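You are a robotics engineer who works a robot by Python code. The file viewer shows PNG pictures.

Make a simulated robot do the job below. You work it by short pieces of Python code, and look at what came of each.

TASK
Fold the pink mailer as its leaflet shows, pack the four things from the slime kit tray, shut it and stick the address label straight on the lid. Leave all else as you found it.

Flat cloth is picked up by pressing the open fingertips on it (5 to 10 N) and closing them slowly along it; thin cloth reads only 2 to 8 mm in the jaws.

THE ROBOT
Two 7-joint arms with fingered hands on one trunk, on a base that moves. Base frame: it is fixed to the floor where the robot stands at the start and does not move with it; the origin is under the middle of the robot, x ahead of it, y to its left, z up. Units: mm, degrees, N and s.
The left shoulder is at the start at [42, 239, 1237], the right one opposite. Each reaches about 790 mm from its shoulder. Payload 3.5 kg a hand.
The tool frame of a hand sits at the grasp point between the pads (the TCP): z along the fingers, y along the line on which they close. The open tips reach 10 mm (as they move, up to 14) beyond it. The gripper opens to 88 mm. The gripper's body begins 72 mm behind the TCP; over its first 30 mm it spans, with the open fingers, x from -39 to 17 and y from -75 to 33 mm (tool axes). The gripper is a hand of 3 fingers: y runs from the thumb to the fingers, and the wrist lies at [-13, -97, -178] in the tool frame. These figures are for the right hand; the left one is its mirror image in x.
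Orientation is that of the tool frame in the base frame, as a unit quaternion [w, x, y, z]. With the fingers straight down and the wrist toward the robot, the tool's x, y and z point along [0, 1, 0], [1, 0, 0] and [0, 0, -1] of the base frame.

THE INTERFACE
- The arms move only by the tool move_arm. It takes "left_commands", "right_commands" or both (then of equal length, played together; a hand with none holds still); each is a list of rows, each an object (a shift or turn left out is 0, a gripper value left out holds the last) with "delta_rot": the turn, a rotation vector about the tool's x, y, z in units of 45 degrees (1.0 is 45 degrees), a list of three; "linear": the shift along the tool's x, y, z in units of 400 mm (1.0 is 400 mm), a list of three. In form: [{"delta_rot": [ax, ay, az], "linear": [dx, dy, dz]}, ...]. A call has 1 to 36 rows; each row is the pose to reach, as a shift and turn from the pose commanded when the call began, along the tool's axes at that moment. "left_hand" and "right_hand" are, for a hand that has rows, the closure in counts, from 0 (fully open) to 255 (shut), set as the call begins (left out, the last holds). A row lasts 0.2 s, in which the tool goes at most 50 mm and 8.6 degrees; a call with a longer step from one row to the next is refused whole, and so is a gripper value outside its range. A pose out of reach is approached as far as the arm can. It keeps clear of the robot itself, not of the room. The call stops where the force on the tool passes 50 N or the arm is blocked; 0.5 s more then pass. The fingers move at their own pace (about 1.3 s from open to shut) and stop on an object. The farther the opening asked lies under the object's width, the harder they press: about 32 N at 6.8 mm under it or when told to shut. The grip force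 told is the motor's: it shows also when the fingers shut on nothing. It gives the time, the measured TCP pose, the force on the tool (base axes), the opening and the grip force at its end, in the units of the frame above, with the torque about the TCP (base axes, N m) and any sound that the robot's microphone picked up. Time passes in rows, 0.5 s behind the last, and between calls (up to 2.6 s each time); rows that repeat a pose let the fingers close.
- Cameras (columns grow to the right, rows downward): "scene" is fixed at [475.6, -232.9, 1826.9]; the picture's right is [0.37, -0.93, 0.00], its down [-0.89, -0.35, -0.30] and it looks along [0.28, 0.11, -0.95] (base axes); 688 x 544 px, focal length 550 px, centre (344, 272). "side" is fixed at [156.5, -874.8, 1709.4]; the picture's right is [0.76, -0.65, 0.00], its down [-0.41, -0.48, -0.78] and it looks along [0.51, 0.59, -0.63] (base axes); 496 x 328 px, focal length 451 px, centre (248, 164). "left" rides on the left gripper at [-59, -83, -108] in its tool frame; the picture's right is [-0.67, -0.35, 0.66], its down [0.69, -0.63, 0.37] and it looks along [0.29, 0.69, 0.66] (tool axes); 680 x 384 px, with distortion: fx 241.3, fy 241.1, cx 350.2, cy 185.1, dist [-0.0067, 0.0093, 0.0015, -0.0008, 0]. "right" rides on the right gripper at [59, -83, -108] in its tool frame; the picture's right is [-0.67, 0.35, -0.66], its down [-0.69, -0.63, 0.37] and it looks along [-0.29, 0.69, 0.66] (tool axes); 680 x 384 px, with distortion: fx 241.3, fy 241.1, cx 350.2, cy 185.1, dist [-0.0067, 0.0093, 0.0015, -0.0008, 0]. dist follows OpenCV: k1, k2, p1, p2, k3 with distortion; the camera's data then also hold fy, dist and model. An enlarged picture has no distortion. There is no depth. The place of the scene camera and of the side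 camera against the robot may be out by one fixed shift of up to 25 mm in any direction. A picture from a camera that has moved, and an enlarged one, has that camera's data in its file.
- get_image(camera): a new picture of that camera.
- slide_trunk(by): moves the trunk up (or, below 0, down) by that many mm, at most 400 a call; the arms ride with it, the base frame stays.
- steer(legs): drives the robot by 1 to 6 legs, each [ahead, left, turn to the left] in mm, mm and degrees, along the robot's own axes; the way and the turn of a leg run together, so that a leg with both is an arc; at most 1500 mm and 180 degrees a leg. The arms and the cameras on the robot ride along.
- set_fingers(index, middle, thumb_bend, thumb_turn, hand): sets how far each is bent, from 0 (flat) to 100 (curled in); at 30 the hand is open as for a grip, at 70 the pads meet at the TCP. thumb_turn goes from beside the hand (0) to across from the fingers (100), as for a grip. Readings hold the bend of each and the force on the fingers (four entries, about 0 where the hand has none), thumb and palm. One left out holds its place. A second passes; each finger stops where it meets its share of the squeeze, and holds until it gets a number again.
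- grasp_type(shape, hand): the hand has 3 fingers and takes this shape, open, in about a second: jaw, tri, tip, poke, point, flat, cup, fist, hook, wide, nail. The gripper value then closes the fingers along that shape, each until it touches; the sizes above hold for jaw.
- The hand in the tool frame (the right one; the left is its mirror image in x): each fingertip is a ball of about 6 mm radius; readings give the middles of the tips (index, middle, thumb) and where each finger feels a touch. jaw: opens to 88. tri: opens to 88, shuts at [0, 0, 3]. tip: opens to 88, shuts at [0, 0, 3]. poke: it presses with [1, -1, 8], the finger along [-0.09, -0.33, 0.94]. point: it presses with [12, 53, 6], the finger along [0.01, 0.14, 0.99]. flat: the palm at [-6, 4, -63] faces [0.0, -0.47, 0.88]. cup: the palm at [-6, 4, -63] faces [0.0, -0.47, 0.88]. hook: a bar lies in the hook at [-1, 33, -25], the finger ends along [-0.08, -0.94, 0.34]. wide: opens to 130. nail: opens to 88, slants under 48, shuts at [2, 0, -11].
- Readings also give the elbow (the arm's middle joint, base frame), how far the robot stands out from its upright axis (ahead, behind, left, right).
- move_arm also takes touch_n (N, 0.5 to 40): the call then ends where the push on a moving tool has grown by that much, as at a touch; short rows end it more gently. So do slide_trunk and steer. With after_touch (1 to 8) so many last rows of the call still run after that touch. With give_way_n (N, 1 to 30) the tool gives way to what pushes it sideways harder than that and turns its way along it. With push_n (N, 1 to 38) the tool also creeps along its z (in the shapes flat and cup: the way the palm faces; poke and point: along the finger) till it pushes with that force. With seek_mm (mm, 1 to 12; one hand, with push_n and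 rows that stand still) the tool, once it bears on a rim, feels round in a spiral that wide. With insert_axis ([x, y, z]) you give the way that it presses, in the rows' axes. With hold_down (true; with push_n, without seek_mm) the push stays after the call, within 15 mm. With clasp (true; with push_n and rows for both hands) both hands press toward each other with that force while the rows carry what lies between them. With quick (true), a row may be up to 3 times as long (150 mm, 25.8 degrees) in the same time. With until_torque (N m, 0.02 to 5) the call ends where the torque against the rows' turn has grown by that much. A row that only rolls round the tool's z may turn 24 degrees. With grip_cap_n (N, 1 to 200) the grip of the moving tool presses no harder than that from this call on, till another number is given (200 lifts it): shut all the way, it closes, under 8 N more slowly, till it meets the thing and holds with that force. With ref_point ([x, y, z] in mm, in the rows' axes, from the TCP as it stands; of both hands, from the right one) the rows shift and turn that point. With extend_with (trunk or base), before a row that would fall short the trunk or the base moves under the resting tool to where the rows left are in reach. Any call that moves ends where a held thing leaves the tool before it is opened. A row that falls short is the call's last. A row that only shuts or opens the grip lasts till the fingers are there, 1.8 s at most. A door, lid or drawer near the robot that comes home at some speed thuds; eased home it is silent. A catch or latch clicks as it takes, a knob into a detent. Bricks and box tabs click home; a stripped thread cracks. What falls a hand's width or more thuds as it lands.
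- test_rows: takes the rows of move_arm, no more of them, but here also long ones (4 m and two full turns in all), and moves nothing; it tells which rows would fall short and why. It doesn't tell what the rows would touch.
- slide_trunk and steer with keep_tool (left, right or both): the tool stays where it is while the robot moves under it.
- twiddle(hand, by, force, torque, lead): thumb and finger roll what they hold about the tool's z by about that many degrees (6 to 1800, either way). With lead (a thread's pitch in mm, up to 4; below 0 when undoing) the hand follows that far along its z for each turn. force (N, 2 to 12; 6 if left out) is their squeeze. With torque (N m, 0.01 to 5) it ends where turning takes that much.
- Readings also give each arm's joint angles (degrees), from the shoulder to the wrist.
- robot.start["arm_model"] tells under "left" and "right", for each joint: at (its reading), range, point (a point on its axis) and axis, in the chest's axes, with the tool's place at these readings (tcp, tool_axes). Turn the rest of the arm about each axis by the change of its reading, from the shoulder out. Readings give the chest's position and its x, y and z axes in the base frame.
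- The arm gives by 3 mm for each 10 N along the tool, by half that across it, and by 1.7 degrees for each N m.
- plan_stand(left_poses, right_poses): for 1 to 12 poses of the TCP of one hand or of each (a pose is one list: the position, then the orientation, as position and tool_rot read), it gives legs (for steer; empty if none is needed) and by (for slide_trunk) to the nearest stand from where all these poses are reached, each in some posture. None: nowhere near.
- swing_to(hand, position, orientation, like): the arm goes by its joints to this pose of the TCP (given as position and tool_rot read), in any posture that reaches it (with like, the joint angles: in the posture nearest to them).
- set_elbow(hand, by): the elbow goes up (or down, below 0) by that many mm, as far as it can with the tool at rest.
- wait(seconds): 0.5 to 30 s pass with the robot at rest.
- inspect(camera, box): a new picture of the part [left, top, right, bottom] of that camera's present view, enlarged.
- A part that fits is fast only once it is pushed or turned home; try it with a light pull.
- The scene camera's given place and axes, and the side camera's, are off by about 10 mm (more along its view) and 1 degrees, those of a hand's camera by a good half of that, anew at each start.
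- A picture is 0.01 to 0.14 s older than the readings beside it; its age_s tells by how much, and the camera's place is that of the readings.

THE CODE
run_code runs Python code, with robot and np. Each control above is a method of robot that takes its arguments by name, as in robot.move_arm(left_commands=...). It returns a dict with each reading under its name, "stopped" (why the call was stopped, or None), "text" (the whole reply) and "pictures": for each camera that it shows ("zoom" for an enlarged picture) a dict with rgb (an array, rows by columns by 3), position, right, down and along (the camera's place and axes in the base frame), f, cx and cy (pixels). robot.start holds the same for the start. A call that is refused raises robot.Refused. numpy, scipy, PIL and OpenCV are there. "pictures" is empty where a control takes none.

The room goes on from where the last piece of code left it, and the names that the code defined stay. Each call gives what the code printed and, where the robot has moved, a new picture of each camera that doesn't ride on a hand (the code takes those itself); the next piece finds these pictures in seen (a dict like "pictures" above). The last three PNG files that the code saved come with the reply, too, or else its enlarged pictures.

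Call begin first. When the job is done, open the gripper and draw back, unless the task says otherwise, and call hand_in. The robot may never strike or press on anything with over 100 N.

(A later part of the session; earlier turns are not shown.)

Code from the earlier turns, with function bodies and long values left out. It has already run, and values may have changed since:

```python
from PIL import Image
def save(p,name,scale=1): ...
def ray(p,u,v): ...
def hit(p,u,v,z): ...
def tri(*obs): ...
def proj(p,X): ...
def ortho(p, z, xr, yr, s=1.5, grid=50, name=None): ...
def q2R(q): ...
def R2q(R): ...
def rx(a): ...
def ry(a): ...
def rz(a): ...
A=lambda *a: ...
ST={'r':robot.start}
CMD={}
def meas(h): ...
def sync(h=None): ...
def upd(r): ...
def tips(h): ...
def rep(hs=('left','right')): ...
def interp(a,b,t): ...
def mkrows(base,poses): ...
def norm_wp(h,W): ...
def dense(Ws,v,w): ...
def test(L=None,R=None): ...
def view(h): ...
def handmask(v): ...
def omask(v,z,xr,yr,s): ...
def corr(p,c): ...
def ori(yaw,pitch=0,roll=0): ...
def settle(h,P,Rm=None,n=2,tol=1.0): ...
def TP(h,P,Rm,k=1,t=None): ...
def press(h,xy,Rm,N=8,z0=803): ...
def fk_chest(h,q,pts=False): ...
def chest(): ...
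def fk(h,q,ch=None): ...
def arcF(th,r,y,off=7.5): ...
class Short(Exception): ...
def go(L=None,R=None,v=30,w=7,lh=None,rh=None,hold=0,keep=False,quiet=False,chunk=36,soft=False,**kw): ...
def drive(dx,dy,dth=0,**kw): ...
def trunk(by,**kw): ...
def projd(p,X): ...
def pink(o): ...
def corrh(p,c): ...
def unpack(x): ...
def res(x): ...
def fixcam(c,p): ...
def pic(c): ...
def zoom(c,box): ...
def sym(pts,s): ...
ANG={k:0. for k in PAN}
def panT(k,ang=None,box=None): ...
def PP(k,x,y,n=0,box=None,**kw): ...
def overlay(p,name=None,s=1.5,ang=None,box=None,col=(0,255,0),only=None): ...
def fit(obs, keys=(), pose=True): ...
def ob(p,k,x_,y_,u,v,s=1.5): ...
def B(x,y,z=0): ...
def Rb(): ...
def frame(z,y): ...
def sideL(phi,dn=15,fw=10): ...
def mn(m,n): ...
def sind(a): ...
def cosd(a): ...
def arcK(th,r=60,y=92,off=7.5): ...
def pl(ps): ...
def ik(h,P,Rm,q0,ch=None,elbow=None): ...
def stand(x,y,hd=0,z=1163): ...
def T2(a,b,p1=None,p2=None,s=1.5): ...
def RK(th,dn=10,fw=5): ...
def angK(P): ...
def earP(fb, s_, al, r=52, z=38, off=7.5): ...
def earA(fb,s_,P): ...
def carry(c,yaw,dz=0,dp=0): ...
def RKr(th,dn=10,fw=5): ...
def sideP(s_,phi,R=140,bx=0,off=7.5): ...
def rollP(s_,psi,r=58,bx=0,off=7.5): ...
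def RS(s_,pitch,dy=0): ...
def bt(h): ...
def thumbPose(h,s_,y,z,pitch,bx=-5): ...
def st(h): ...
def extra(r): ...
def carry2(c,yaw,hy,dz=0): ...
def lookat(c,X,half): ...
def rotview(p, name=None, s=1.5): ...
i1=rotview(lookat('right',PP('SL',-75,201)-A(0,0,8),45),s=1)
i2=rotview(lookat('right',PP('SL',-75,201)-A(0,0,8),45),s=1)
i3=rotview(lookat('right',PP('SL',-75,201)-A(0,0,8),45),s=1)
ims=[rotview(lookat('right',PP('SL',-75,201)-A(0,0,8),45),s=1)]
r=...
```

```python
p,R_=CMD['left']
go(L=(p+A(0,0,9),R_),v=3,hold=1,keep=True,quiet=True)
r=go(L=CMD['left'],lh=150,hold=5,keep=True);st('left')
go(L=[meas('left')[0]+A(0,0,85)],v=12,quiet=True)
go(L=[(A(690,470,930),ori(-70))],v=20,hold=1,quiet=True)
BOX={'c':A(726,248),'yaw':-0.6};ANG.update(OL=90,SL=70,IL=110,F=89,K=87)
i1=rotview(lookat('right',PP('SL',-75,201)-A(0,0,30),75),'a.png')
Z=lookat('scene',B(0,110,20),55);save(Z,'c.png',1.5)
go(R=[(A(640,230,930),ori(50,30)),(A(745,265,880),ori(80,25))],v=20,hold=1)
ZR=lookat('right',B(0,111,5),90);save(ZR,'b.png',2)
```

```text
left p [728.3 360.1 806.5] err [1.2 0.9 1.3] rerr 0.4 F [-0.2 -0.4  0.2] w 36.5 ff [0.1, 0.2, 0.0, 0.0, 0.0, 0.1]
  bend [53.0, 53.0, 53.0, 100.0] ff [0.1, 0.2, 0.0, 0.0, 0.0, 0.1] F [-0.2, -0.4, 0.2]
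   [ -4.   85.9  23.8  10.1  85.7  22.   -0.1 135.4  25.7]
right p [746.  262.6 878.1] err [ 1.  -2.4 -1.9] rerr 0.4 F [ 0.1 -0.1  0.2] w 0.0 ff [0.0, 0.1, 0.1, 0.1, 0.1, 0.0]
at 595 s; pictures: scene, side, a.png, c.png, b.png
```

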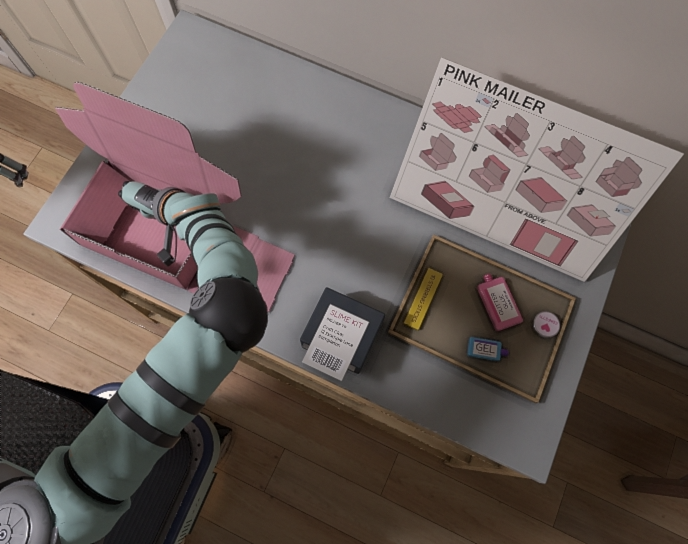

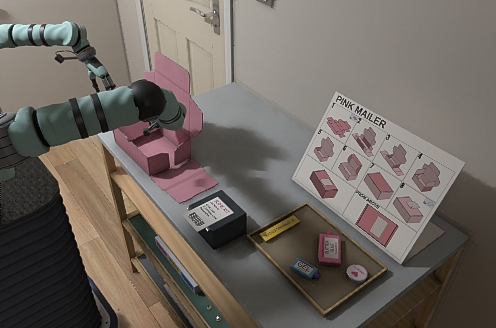

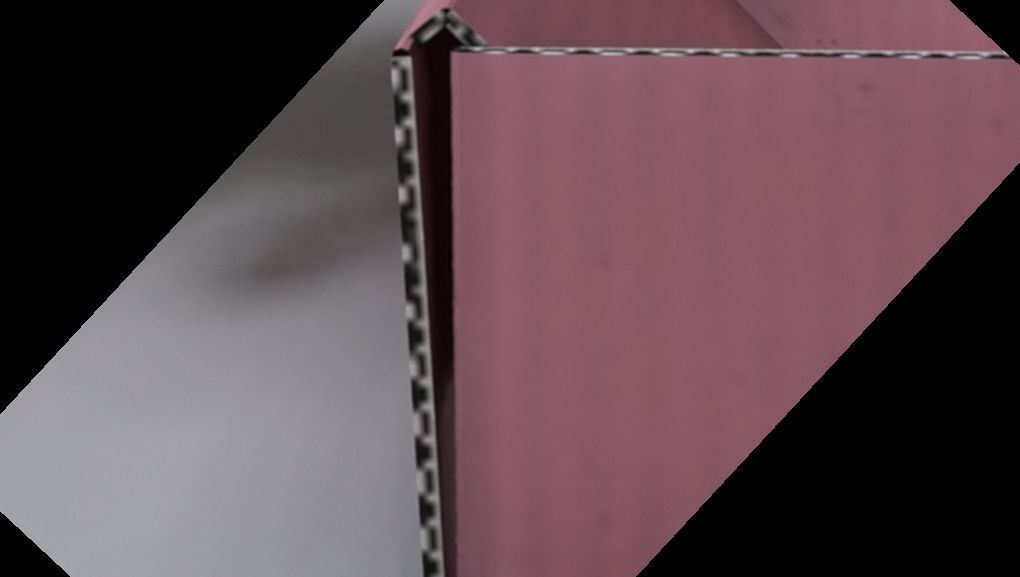

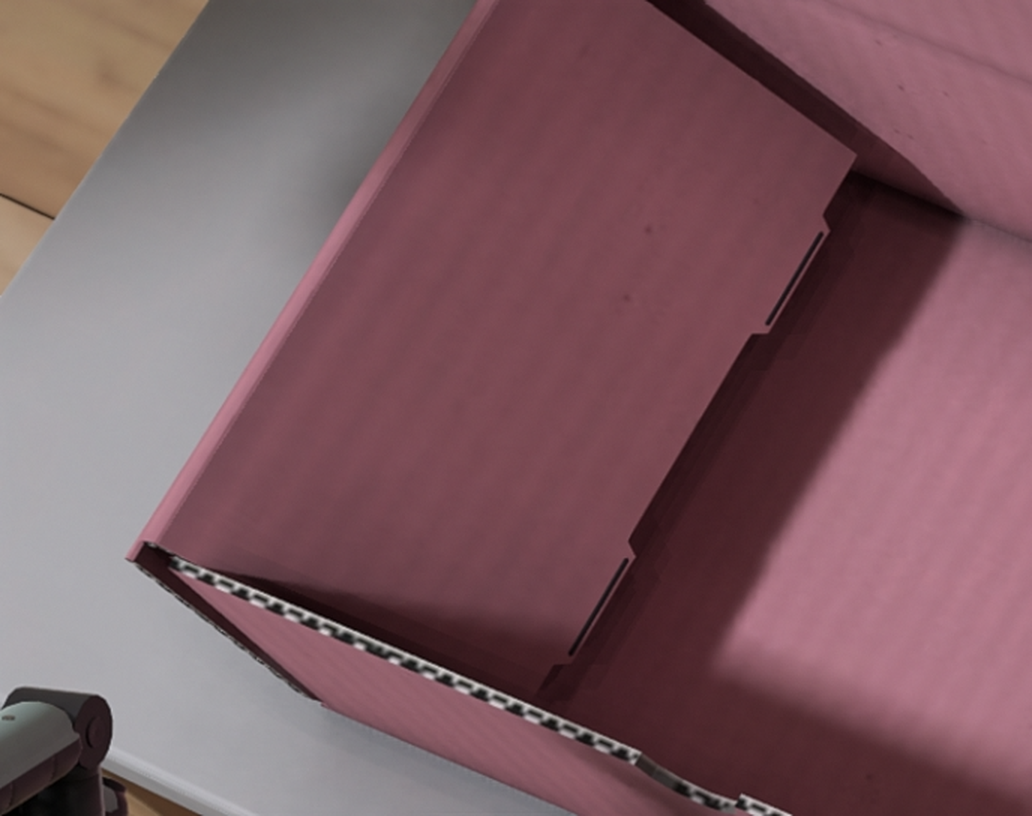

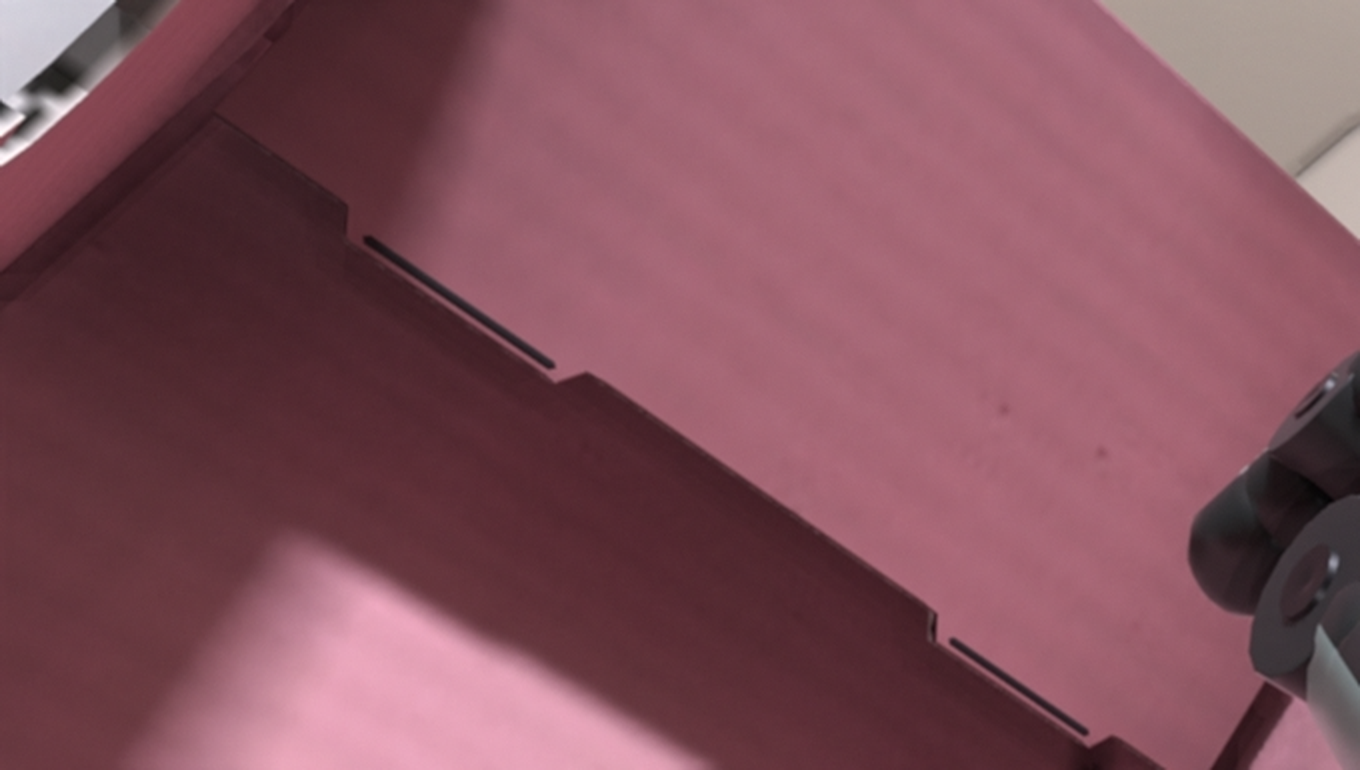

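```python
go(R=[(A(660,250,920),ori(50,10))],v=20,hold=1,quiet=True)
ANG.update(OL=86,SL=50,IL=82)
PR=pic('right');overlay(PR,'a.png');PL=pic('left');overlay(PL,'b.png');
```

```text
at 597 s; pictures: scene, side, a.png, b.png
```

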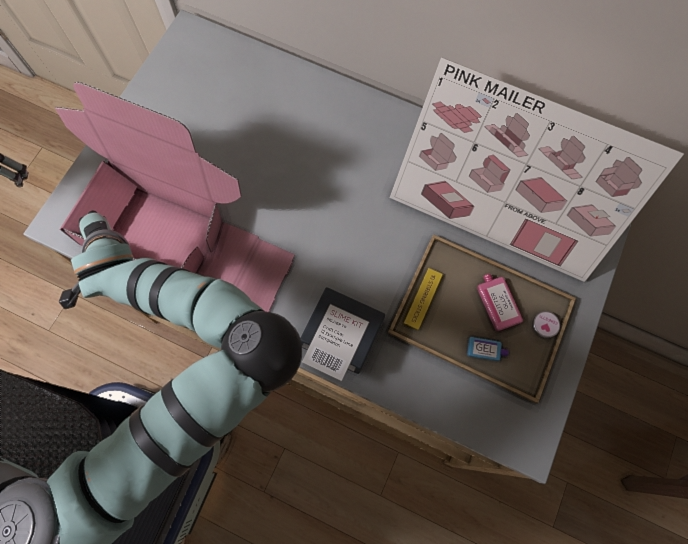

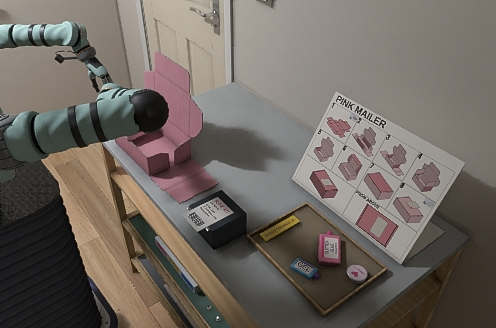

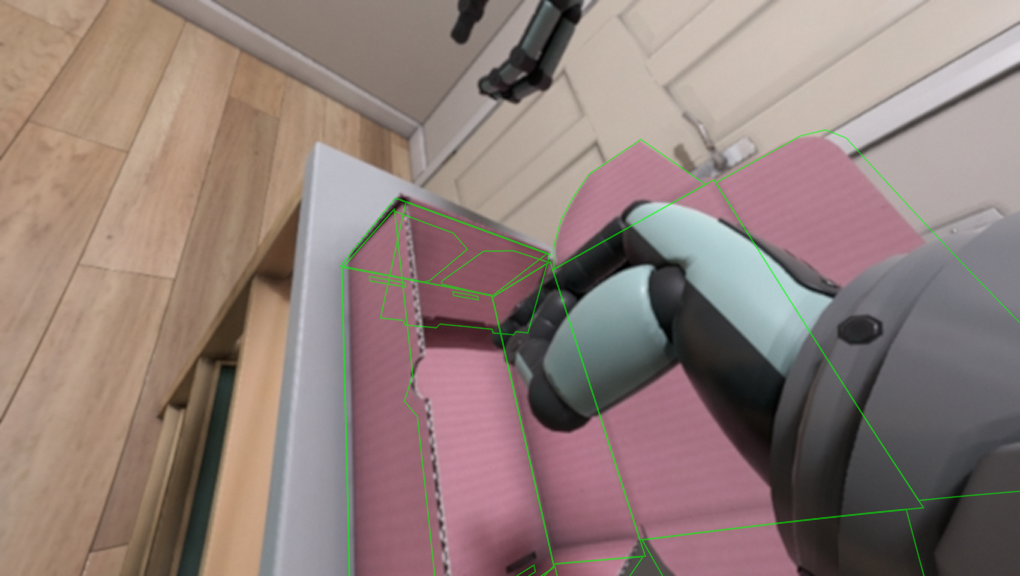

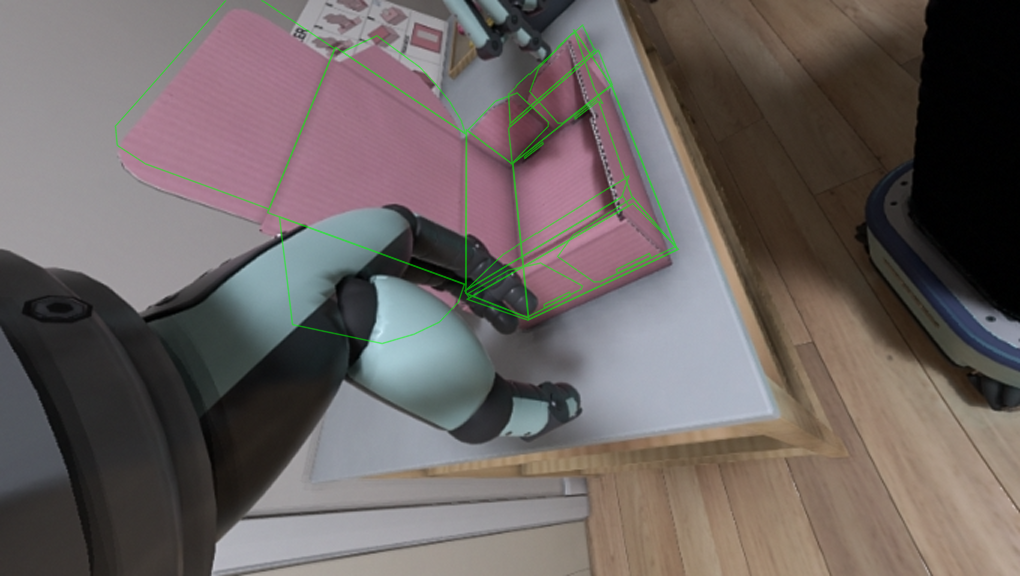

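```python
fit([ob(PR,'F',-155,10,421,358),ob(PR,'F',-155,-10,430,400),ob(PL,'F',-155,-116,570,42),ob(PL,'OL',-78,198,622,218),ob(PL,'OL',-78,118,671,261),ob(PL,'OL',78,118,524,330),ob(PR,'base',40.5,-111.7,522,562)],['OL','F'])
go(R=(A(620,220,930),ori(45,0)),quiet=True)
upd(robot.set_fingers(hand='left',index=27,middle=28,thumb_bend=61,thumb_turn=97));upd(robot.wait(seconds=.5));print(ST['r']['left_fingertips'])
BX=14
go(L=[thumbPose('left',1,137,130,0,BX),thumbPose('left',1,133,100,0,BX)],v=20,hold=1,quiet=True)
go(L=[thumbPose('left',1,133,56,0,BX)],v=8,touch_n=6,quiet=True);st('left')
upd(robot.set_fingers(hand='left',index=38,middle=38))
go(L=thumbPose('left',1,128,42,-3,BX),v=4,w=2,touch_n=8,keep=True,quiet=True);st('left')
r=upd(robot.set_fingers(hand='left',index=52,middle=52));extra(r)
go(L=thumbPose('left',1,127,28,-3,BX),v=4,w=2,touch_n=8,keep=True,quiet=True);st('left')
r=upd(robot.set_fingers(hand='left',index=63,middle=63));extra(r);st('left')
r=upd(robot.set_fingers(hand='left',index=71,middle=71));extra(r);st('left')
ANG.update(OL=90,SL=70,IL=110)
PL=pic('left');overlay(PL,'a.png');PR=pic('right');overlay(PR,'b.png');save(lookat('scene',B(0,110,20),55),'c.png',1.5)
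```

```text
box [732.8 255.8] yaw -1.1 {'OL': np.float64(87.6), 'F': np.float64(90.2)} res [ 2.3  0.5 -0.1 -1.5 -1.  -3.4  1.4 -0.5  1.1  1.3 -1.2 -0.7  1.3 -0.6]
[[-6.5, 52.5, 1.4], [9.7, 52.6, 3.5], [-2.9, -17.1, 3.0]]
  bend [27.0, 28.0, 50.0, 99.0] ff [0.1, 0.0, 0.0, 0.0, 0.0, 0.1] F [-0.8, -0.5, 0.3]
   [ 11.3  63.1  56.5  27.5  63.   54.4  15.  132.7  55. ]
  bend [29.0, 38.0, 49.0, 99.0] ff [0.0, 0.6, 0.0, 0.0, 0.0, 0.1] F [-0.2, -0.4, 0.0]
   [ 14.3  59.1  38.3  28.7  70.4  38.6  15.8 127.9  41.4]
  bend [47.0, 58.0, 58.0, 98.0] ff [0.0, 0.7, 0.0, 0.1, 1.4, 0.0] F [0.3, 0.1, 2.1]
   [ 13.7  77.4  24.3  27.9  87.4  28.5  13.4 123.   30.9]
  bend [63.0, 63.0, 57.0, 99.0] ff [0.6, 0.4, 0.0, 0.0, 0.8, 0.0] F [0.5, -0.6, -0.2]
   [ 12.7  93.5  26.3  28.6  92.6  26.1  13.9 122.7  30.1]
  bend [71.0, 70.0, 55.0, 98.0] ff [0.1, 1.2, 0.0, 0.0, 1.5, 0.1] F [-0.9, 0.7, -0.3]
   [ 14.6 101.9  27.4  27.2 102.8  26.5  13.4 122.6  31.2]
at 612 s; pictures: scene, side, a.png, b.png, c.png
```

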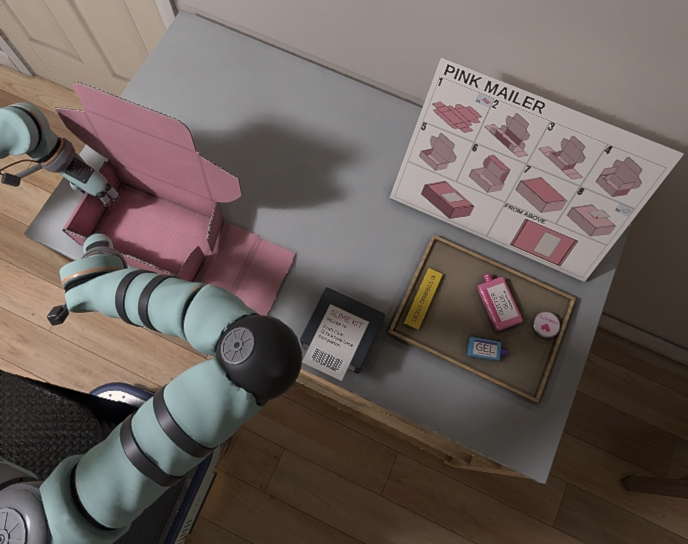

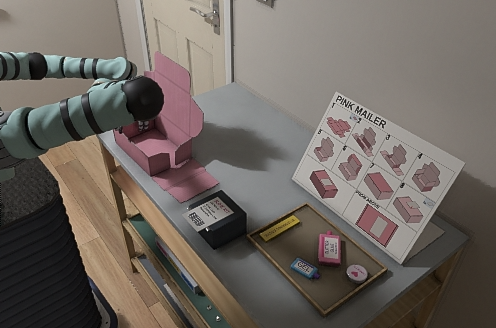

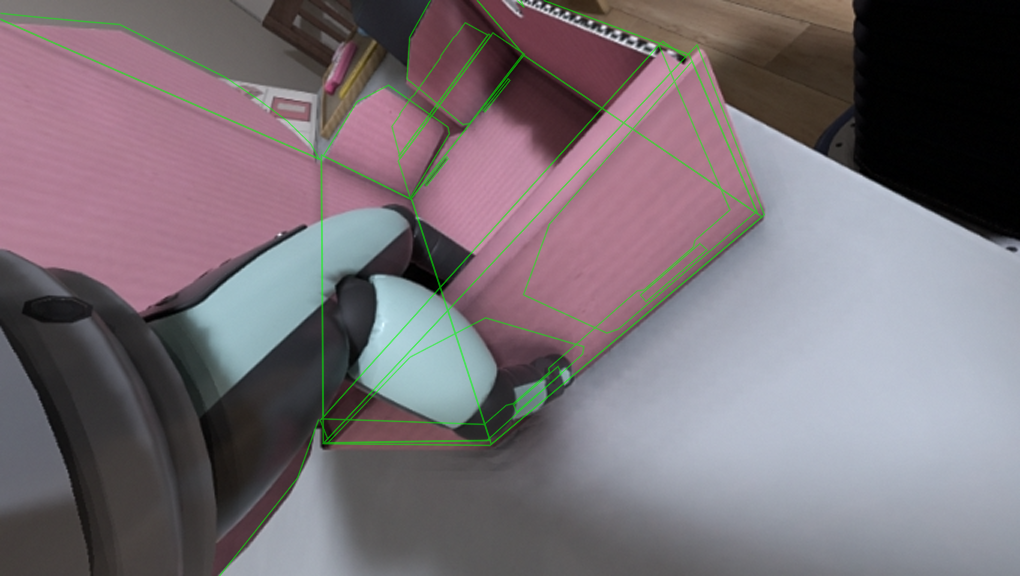

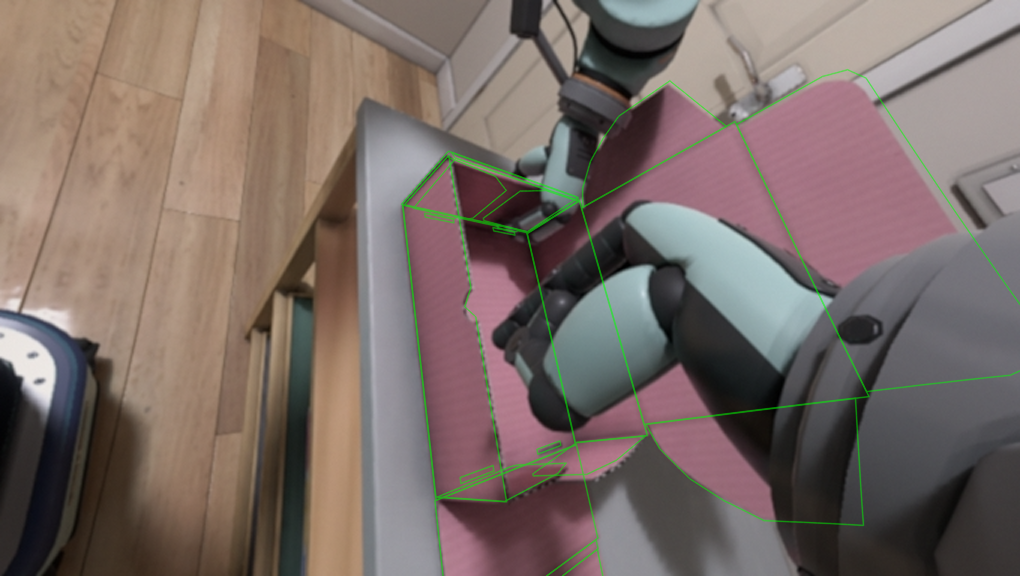

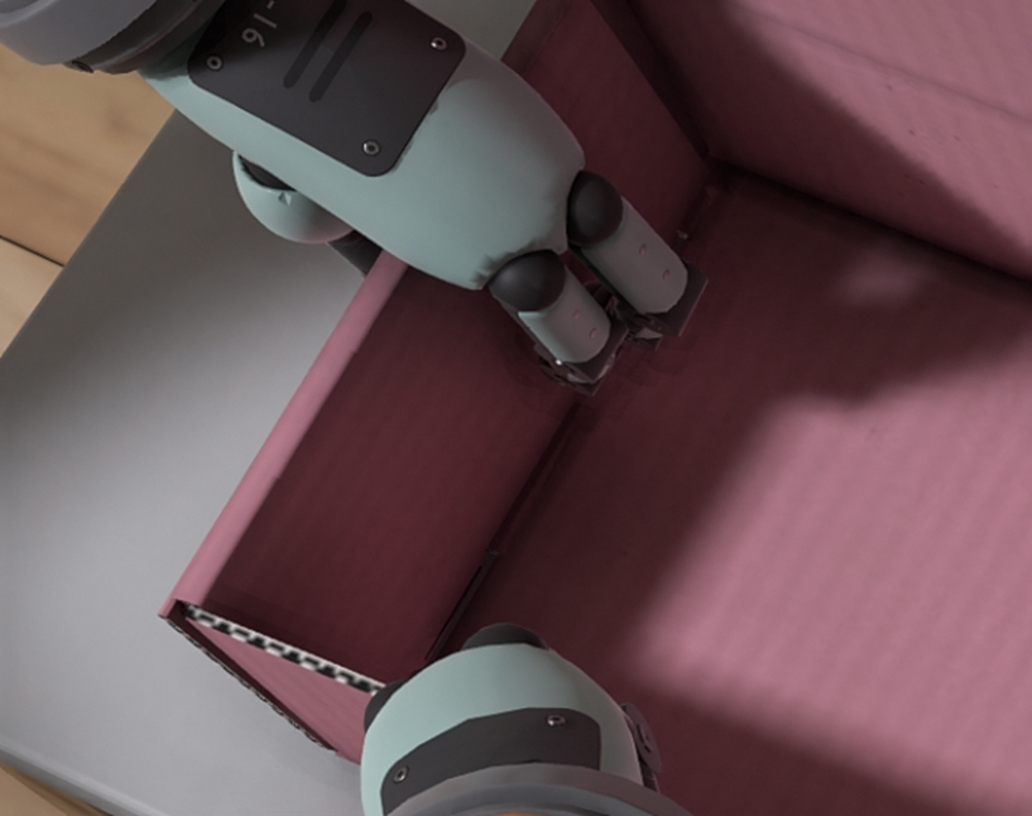

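```python
BOX['c']=BOX['c']+A(0,-2.5)
RP=ori(42)
tP=np.array(ST['r']['right_fingertips'][0]);print(tP)
W=TP('right',B(-47,112.5,105),RP,t=tP)
test(R=[TP('right',B(-60,90,130),RP,t=tP),W,TP('right',B(-47,112.5,85),RP,t=tP)])
go(R=[TP('right',B(-60,90,130),RP,t=tP),W],v=12,hold=1);settle('right',*W,2)
go(R=TP('right',B(-47,112.5,86),RP,t=tP),v=2,touch_n=2.5)
st('right');print(ST['r'].get('right_touch'));st('left')
save(pic('left'),'a.png',1.5);save(pic('right'),'b.png',1.5)
```

```text
[2.2 0.1 2.3]
every row is in reach
right fingertips at the last pose, as now bent (base frame): [[690.0, 366.0, 865.0], [694.0, 357.0, 907.0], [686.0, 367.0, 901.0]]
right p [691.8 365.1 885.3] err [ 2.4  0.1 -1. ] rerr 0.5 F [-0.7  0.7  0.8] w 0.0 ff [0.1, 0.1, 0.0, 0.1, 0.1, 0.0]
STOPPED: stopped in row 10 (right hand): the force on the tool changed by as much as was asked; the commanded pose now lies on the row's line, as far along as the tool got
right p [689.5 365.9 871.8] err [0.1 0.9 4.5] rerr 0.2 F [-0.3 -0.4  0.3] w 0.0 ff [0.1, 0.0, 0.0, 0.1, 0.0, 0.1]
  bend [71.0, 93.0, 100.0, 100.0] ff [0.1, 0.0, 0.0, 0.1, 0.0, 0.1] F [-0.3, -0.4, 0.3]
   [-47.7 112.9  91.6 -42.  103.7 133.6 -50.5 112.9 126.8]
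None
  bend [71.0, 70.0, 55.0, 98.0] ff [0.7, 1.1, 0.1, 0.0, 1.9, 0.0] F [-0.6, 0.7, 0.4]
   [ 13.3 105.1  27.4  27.4 105.4  26.9  13.6 125.4  31.4]
at 619 s; pictures: scene, side, a.png, b.png
```

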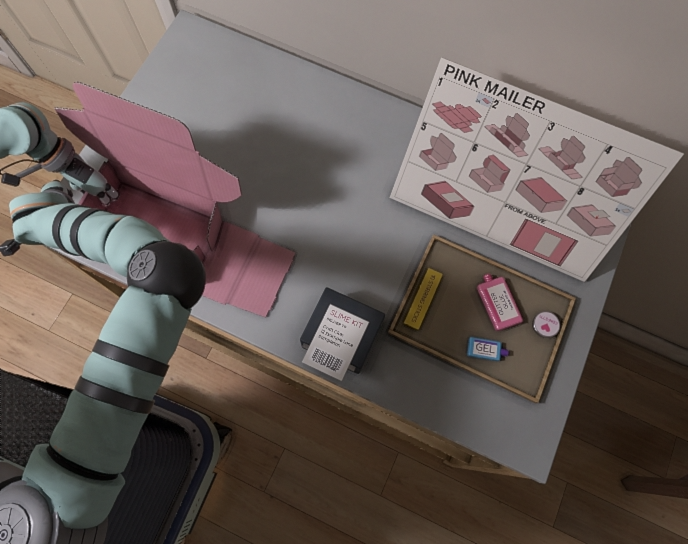

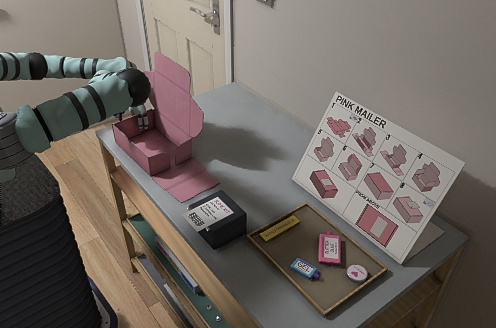

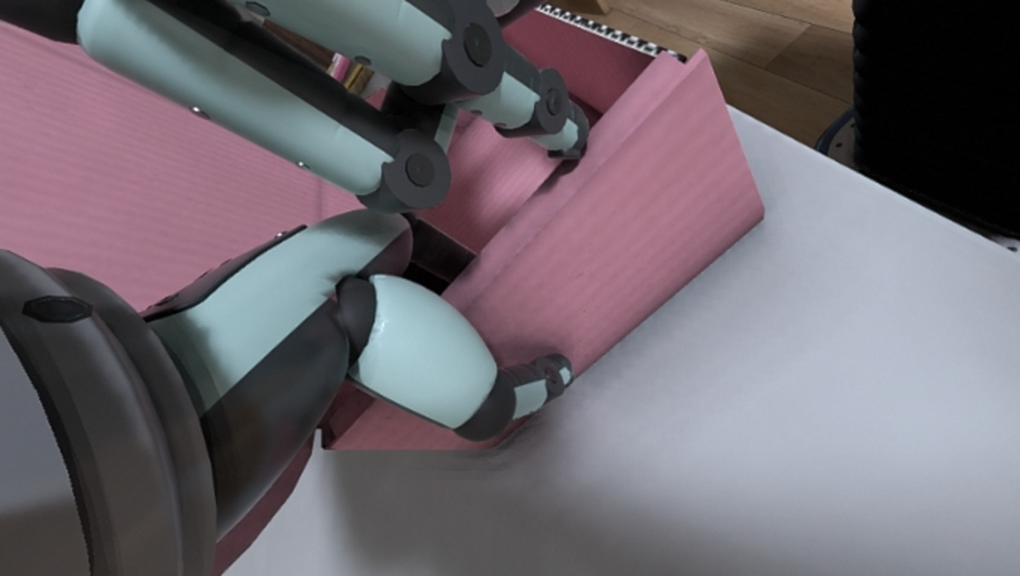

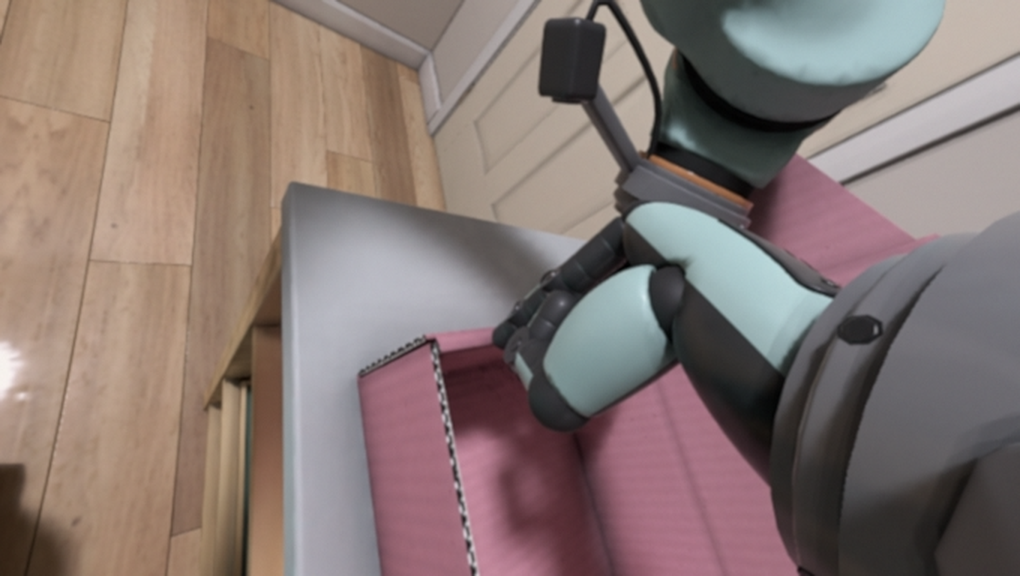

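```python
print(BOX, ANG)
rep()
```

```text
{'c': array([732.8, 253.3]), 'yaw': np.float64(-1.1267323268000138)} {'base': 0.0, 'F': np.float64(90.15034484965727), 'K': 87, 'lid': -3, 'tuck': 0.0, 'FL': 90, 'KL': 90, 'WL': 0.0, 'OL': 90, 'SL': 70, 'IL': 110, 'FR': 91, 'KR': 82, 'WR': 0.0, 'OR': 0.0, 'SR': 0.0, 'IR': 0.0}
STOPPED: stopped in row 10 (right hand): the force on the tool changed by as much as was asked; the commanded pose now lies on the row's line, as far along as the tool got
left p [753.5 363.5 809.3] err [ 1.6 -1.2 -0.4] rerr 0.4 F [-0.6  0.7  0.4] w 4.9 ff [0.7, 1.1, 0.1, 0.0, 1.9, 0.0]
right p [689.5 365.9 871.8] err [0. 0. 0.] rerr 0.0 F [-0.3 -0.4  0.3] w 0.0 ff [0.1, 0.0, 0.0, 0.1, 0.0, 0.1]
at 619 s; pictures: none, as the robot has not moved
```

```python
p=lookat('scene',B(0,112,50),90); overlay(p,'a.png',s=1.5,only=['OL','SL','IL','base'])
p2=lookat('side',B(0,112,50),70); save(p2,'b.png',2)
p3=pic('left'); save(p3,'c.png',1.5)
print(bt('left'),bt('right'))
```

```text
[[ 13.3 105.1  27.4]
 [ 27.4 105.4  26.9]
 [ 13.6 125.4  31.4]] [[-47.7 112.9  91.6]
 [-42.  103.7 133.6]
 [-50.5 112.9 126.8]]
at 619 s; pictures: a.png, b.png, c.png
```

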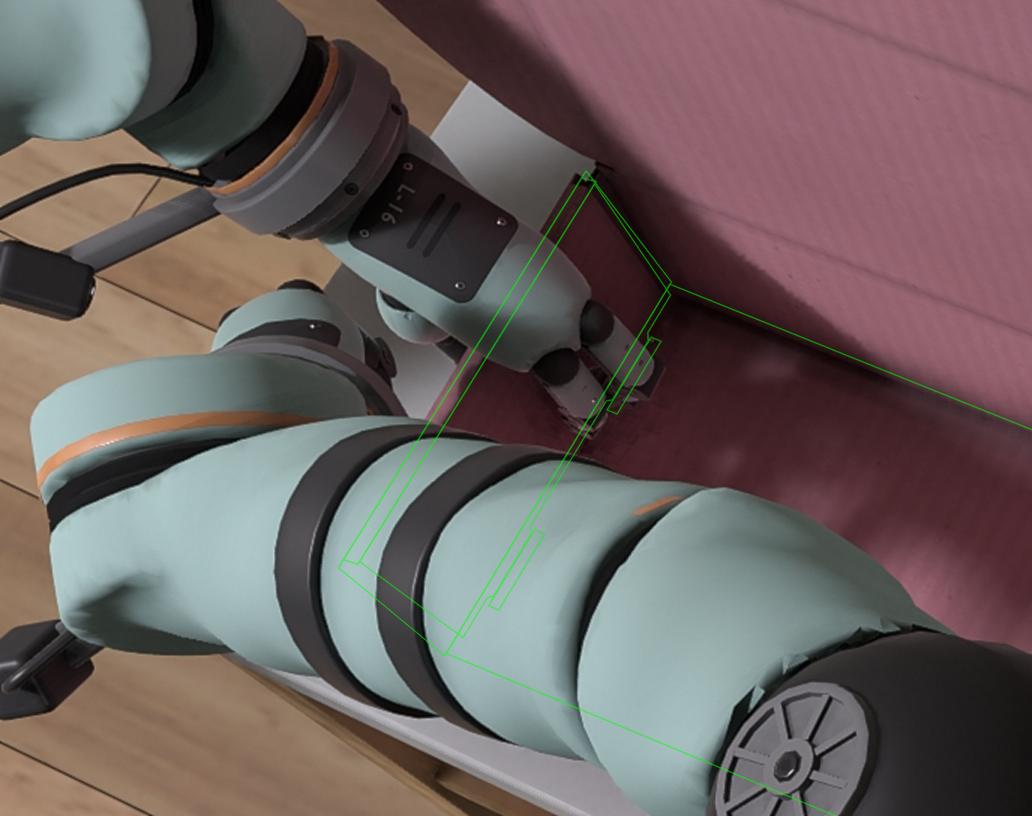

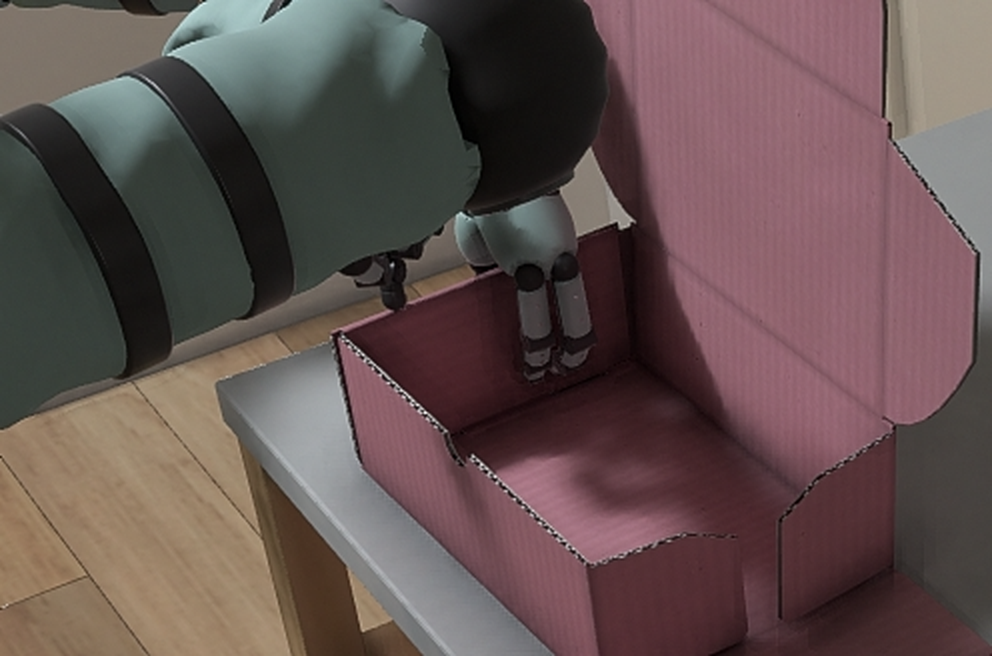

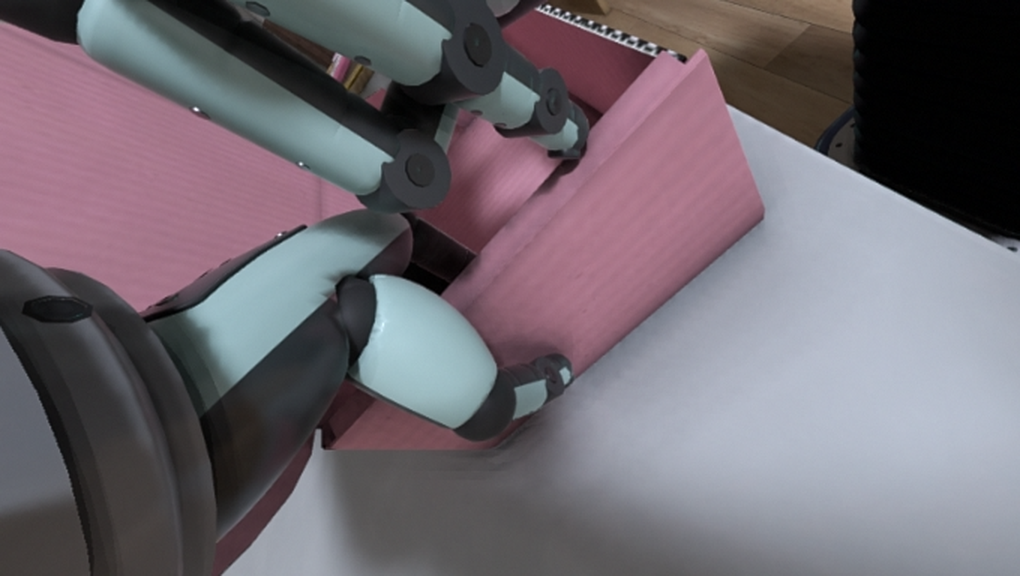

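```python
P0,R0=meas('right'); sync('right')
for d in [2,4,6,8]:
    r=go(R=(P0-A(0,0,d),R0),v=2,hold=2,keep=True,quiet=True)
    print(d,'tip',bt('right')[0],'F',r['right_contact_force'],'ff',r['right_finger forces'],'| L',r['left_contact_force'],r['left_finger forces'])
    if 'click' in r['text'].lower() or r['right_contact_force'][2]>20: break
p3=pic('left'); save(p3,'c.png',1.5)
p2=lookat('side',B(0,112,40),45); save(p2,'b.png',2)
```

```text
2 tip [-49.2 109.9  89.2] F [-0.2, -0.4, 3.3] ff [3.1, 0.0, 0.0, 0.1, 0.0, 0.0] | L [0.1, -0.1, -0.1] [0.7, 1.1, 0.0, 0.1, 1.9, 0.0]
4 tip [-49.  109.9  89. ] F [-0.4, 1.3, 6.3] ff [6.7, 0.0, 0.1, 0.0, 0.0, 0.1] | L [0.1, -0.2, 0.1] [0.8, 1.2, 0.0, 0.0, 1.8, 0.1]
6 tip [-48.5 111.   89.3] F [-0.8, 0.1, 14.1] ff [13.6, 0.1, 0.1, 0.1, 0.0, 0.1] | L [0.6, 0.5, 0.8] [0.6, 1.1, 0.1, 0.1, 2.1, 0.1]
8 tip [-48.8 110.9  89.1] F [0.0, -1.7, 17.9] ff [17.1, 0.0, 0.1, 0.1, 0.0, 0.1] | L [0.0, 1.2, -0.4] [1.2, 0.7, 0.0, 0.1, 2.3, 0.0]
at 623 s; pictures: scene, side, c.png, b.png
```

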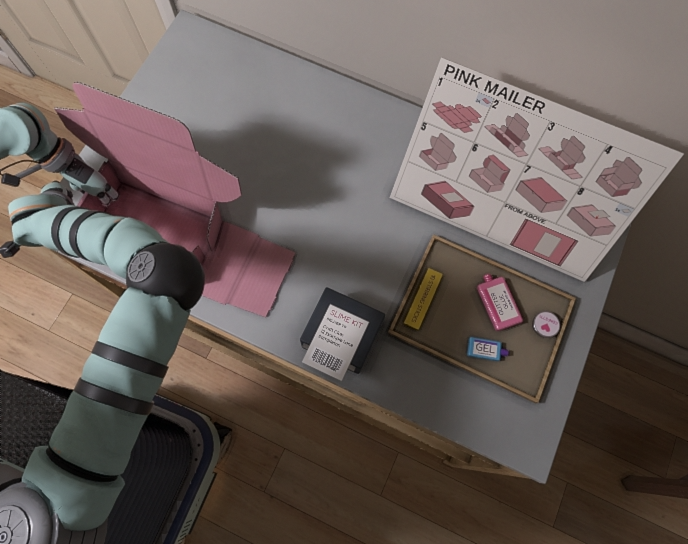

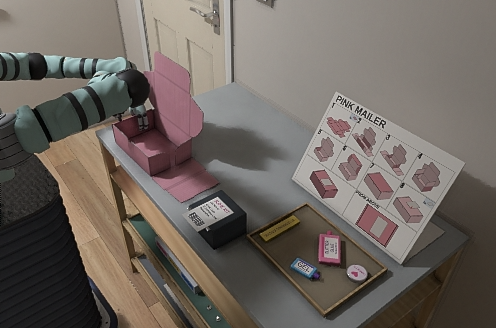

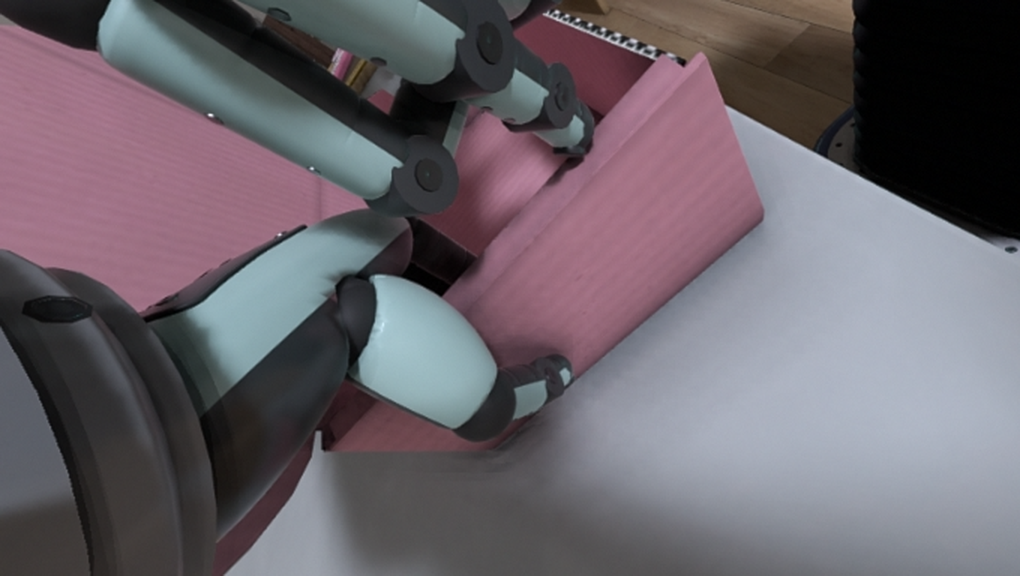

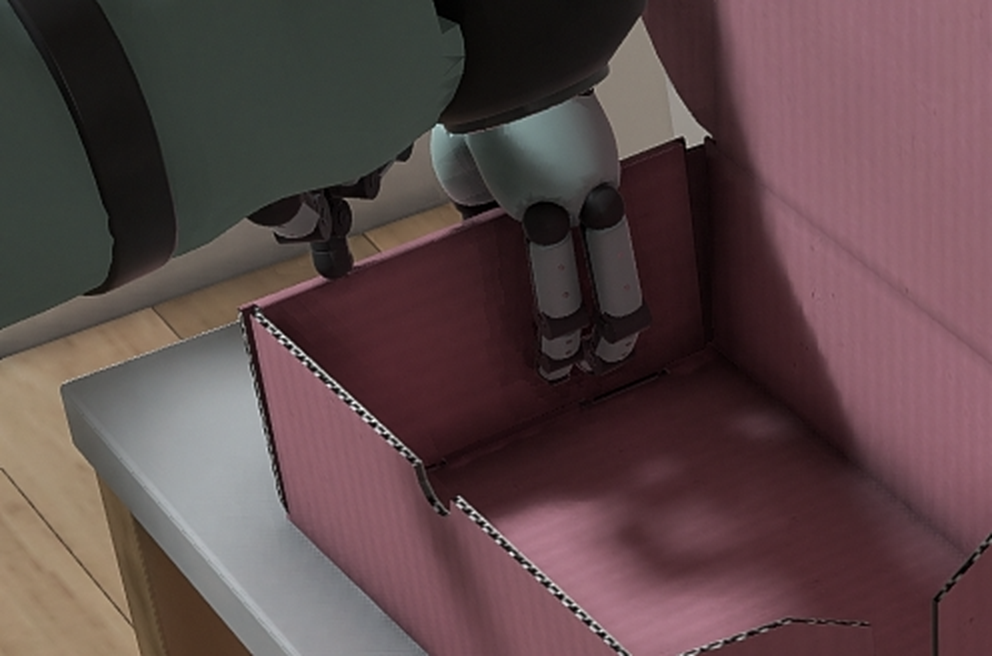

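```python
p2=lookat('side',B(35,112,3),16); save(p2,'b.png',2); overlay(p2,'a.png',s=2,only=['IL','base'])
p=lookat('scene',B(40,112,3),22); save(p,'c.png',1.5)
```

```text
at 623 s; pictures: b.png, a.png, c.png
```

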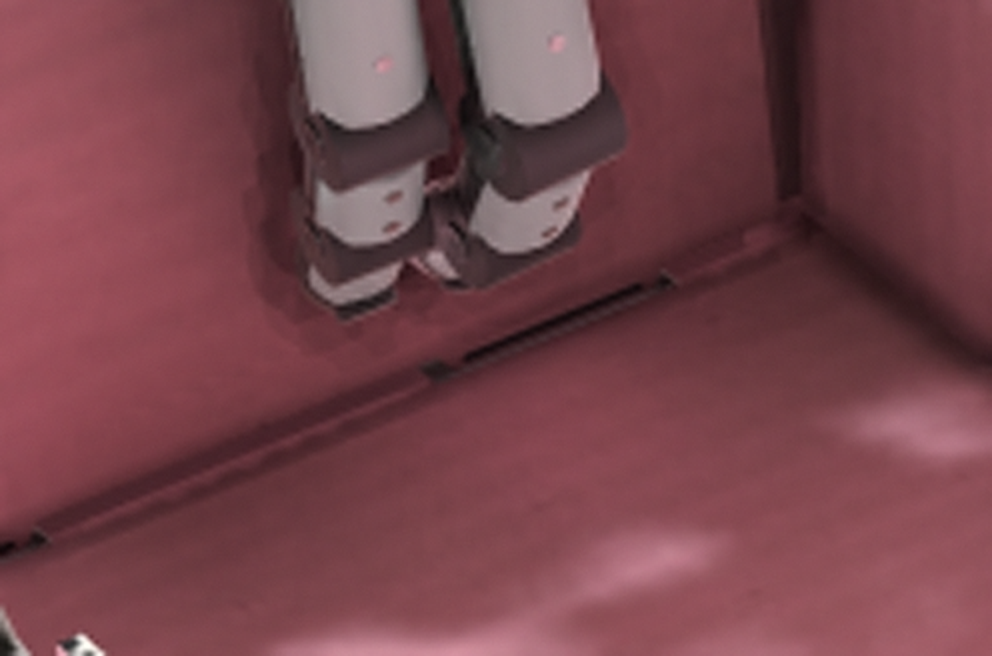

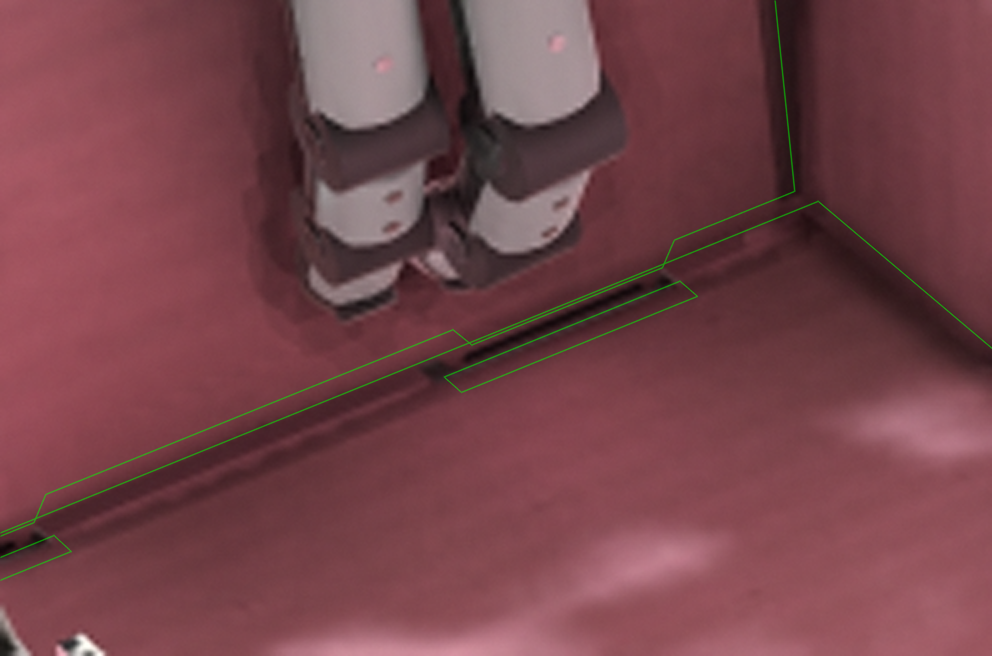

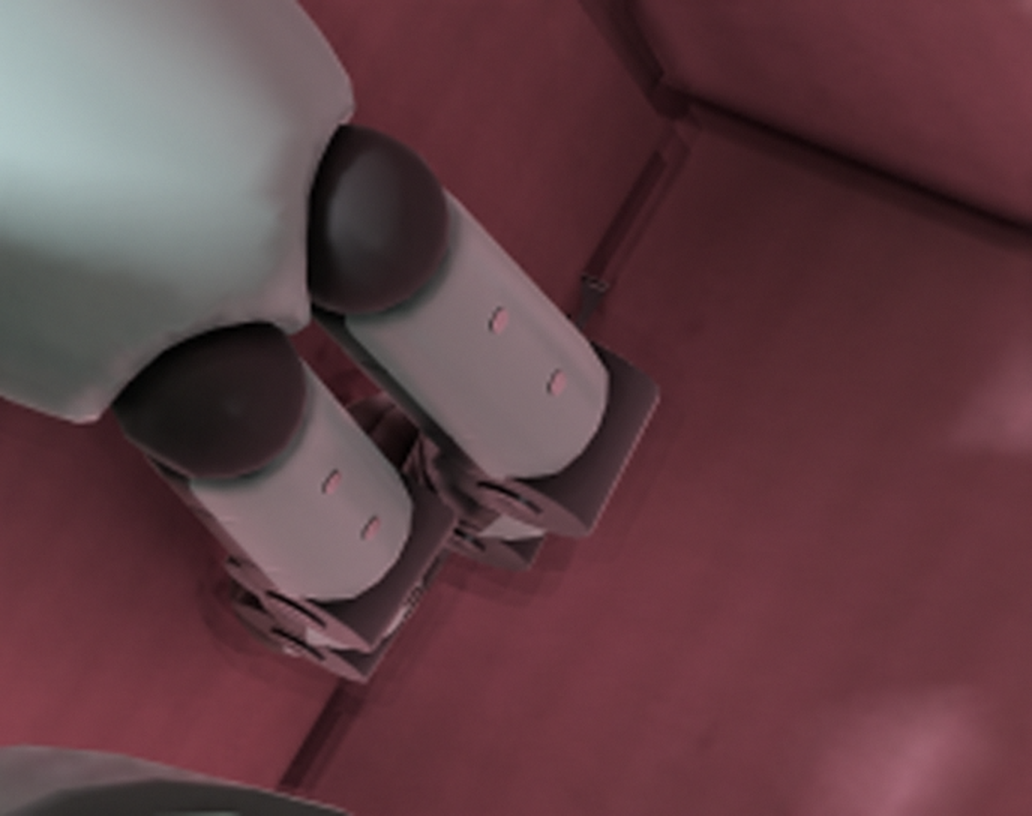

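```python
p=zoom('left',[400,0,520,68]); save(p,'a.png',1.5)
p2=lookat('side',B(-75,112,78),12); save(p2,'b.png',2)
p2=lookat('side',B(75,112,78),12); save(p2,'c.png',2)
print(ST['r']['text'])
```

```text
time: 622.8
left_position: [753.5, 363.3, 807.9]
left_tool_rot: [-0.028, 1.0, -0.01, 0.002]
left_contact_force: [0.0, 1.2, -0.4]
left_mean force: [1.05, 0.75, -0.01]
left_torque: [-0.02, 0.02, -0.02]
left_gripper_width: 4.5
left_gripper_force: 2.3
left_shape: fingers
left_bend: [71.0, 70.0, 55.0, 98.0]
left_finger forces: [1.2, 0.7, 0.0, 0.1, 2.3, 0.0]
left_fingertips: [[-4.2, 5.1, 1.7], [9.4, 4.5, 3.8], [-5.0, -14.8, -0.3]]
left_touch: [[-3.1, -1.0, 2.9], [9.4, -1.7, 3.5], [-4.6, -9.8, -0.1]]
left_joint angles: [63.5, 39.5, -53.5, 74.2, 114.7, -78.3, -33.2]
left_elbow: [533.6, 620.2, 1016.9]
right_position: [688.5, 364.3, 870.0]
right_tool_rot: [0.003, 0.405, 0.914, 0.001]
right_contact_force: [0.0, -1.7, 17.9]
right_mean force: [0.52, -1.12, 17.26]
right_torque: [-0.02, -0.01, 0.0]
right_gripper_width: 0.0
right_gripper_force: 0.1
right_shape: poke
right_bend: [71.0, 93.0, 100.0, 100.0]
right_finger forces: [17.1, 0.0, 0.1, 0.1, 0.0, 0.1]
right_fingertips: [[2.2, -1.2, 1.9], [-8.1, -2.9, -40.8], [4.4, -2.8, -34.0]]
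right_touch: [[1.1, 1.6, 7.8], -, -]
right_joint angles: [102.5, 25.7, -97.9, 95.7, 68.3, -52.5, 83.5]
right_elbow: [587.3, 33.0, 1164.9]
right joints allow a turn about the tool's z of: [80.0, -20.0]
trunk travel left (down, up): [-213.0, 242.0]
robot x, y, heading: [210.3, 267.4, -0.4]
stands out: [616.0, 258.0, 434.0, 308.0]
chest position: [226.8, 265.5, 1135.0]
chest axes: [[0.9876, -0.0097, -0.1566], [0.0098, 1.0, -0.0002], [0.1566, -0.0013, 0.9877]]
at 623 s; pictures: a.png, b.png, c.png
```

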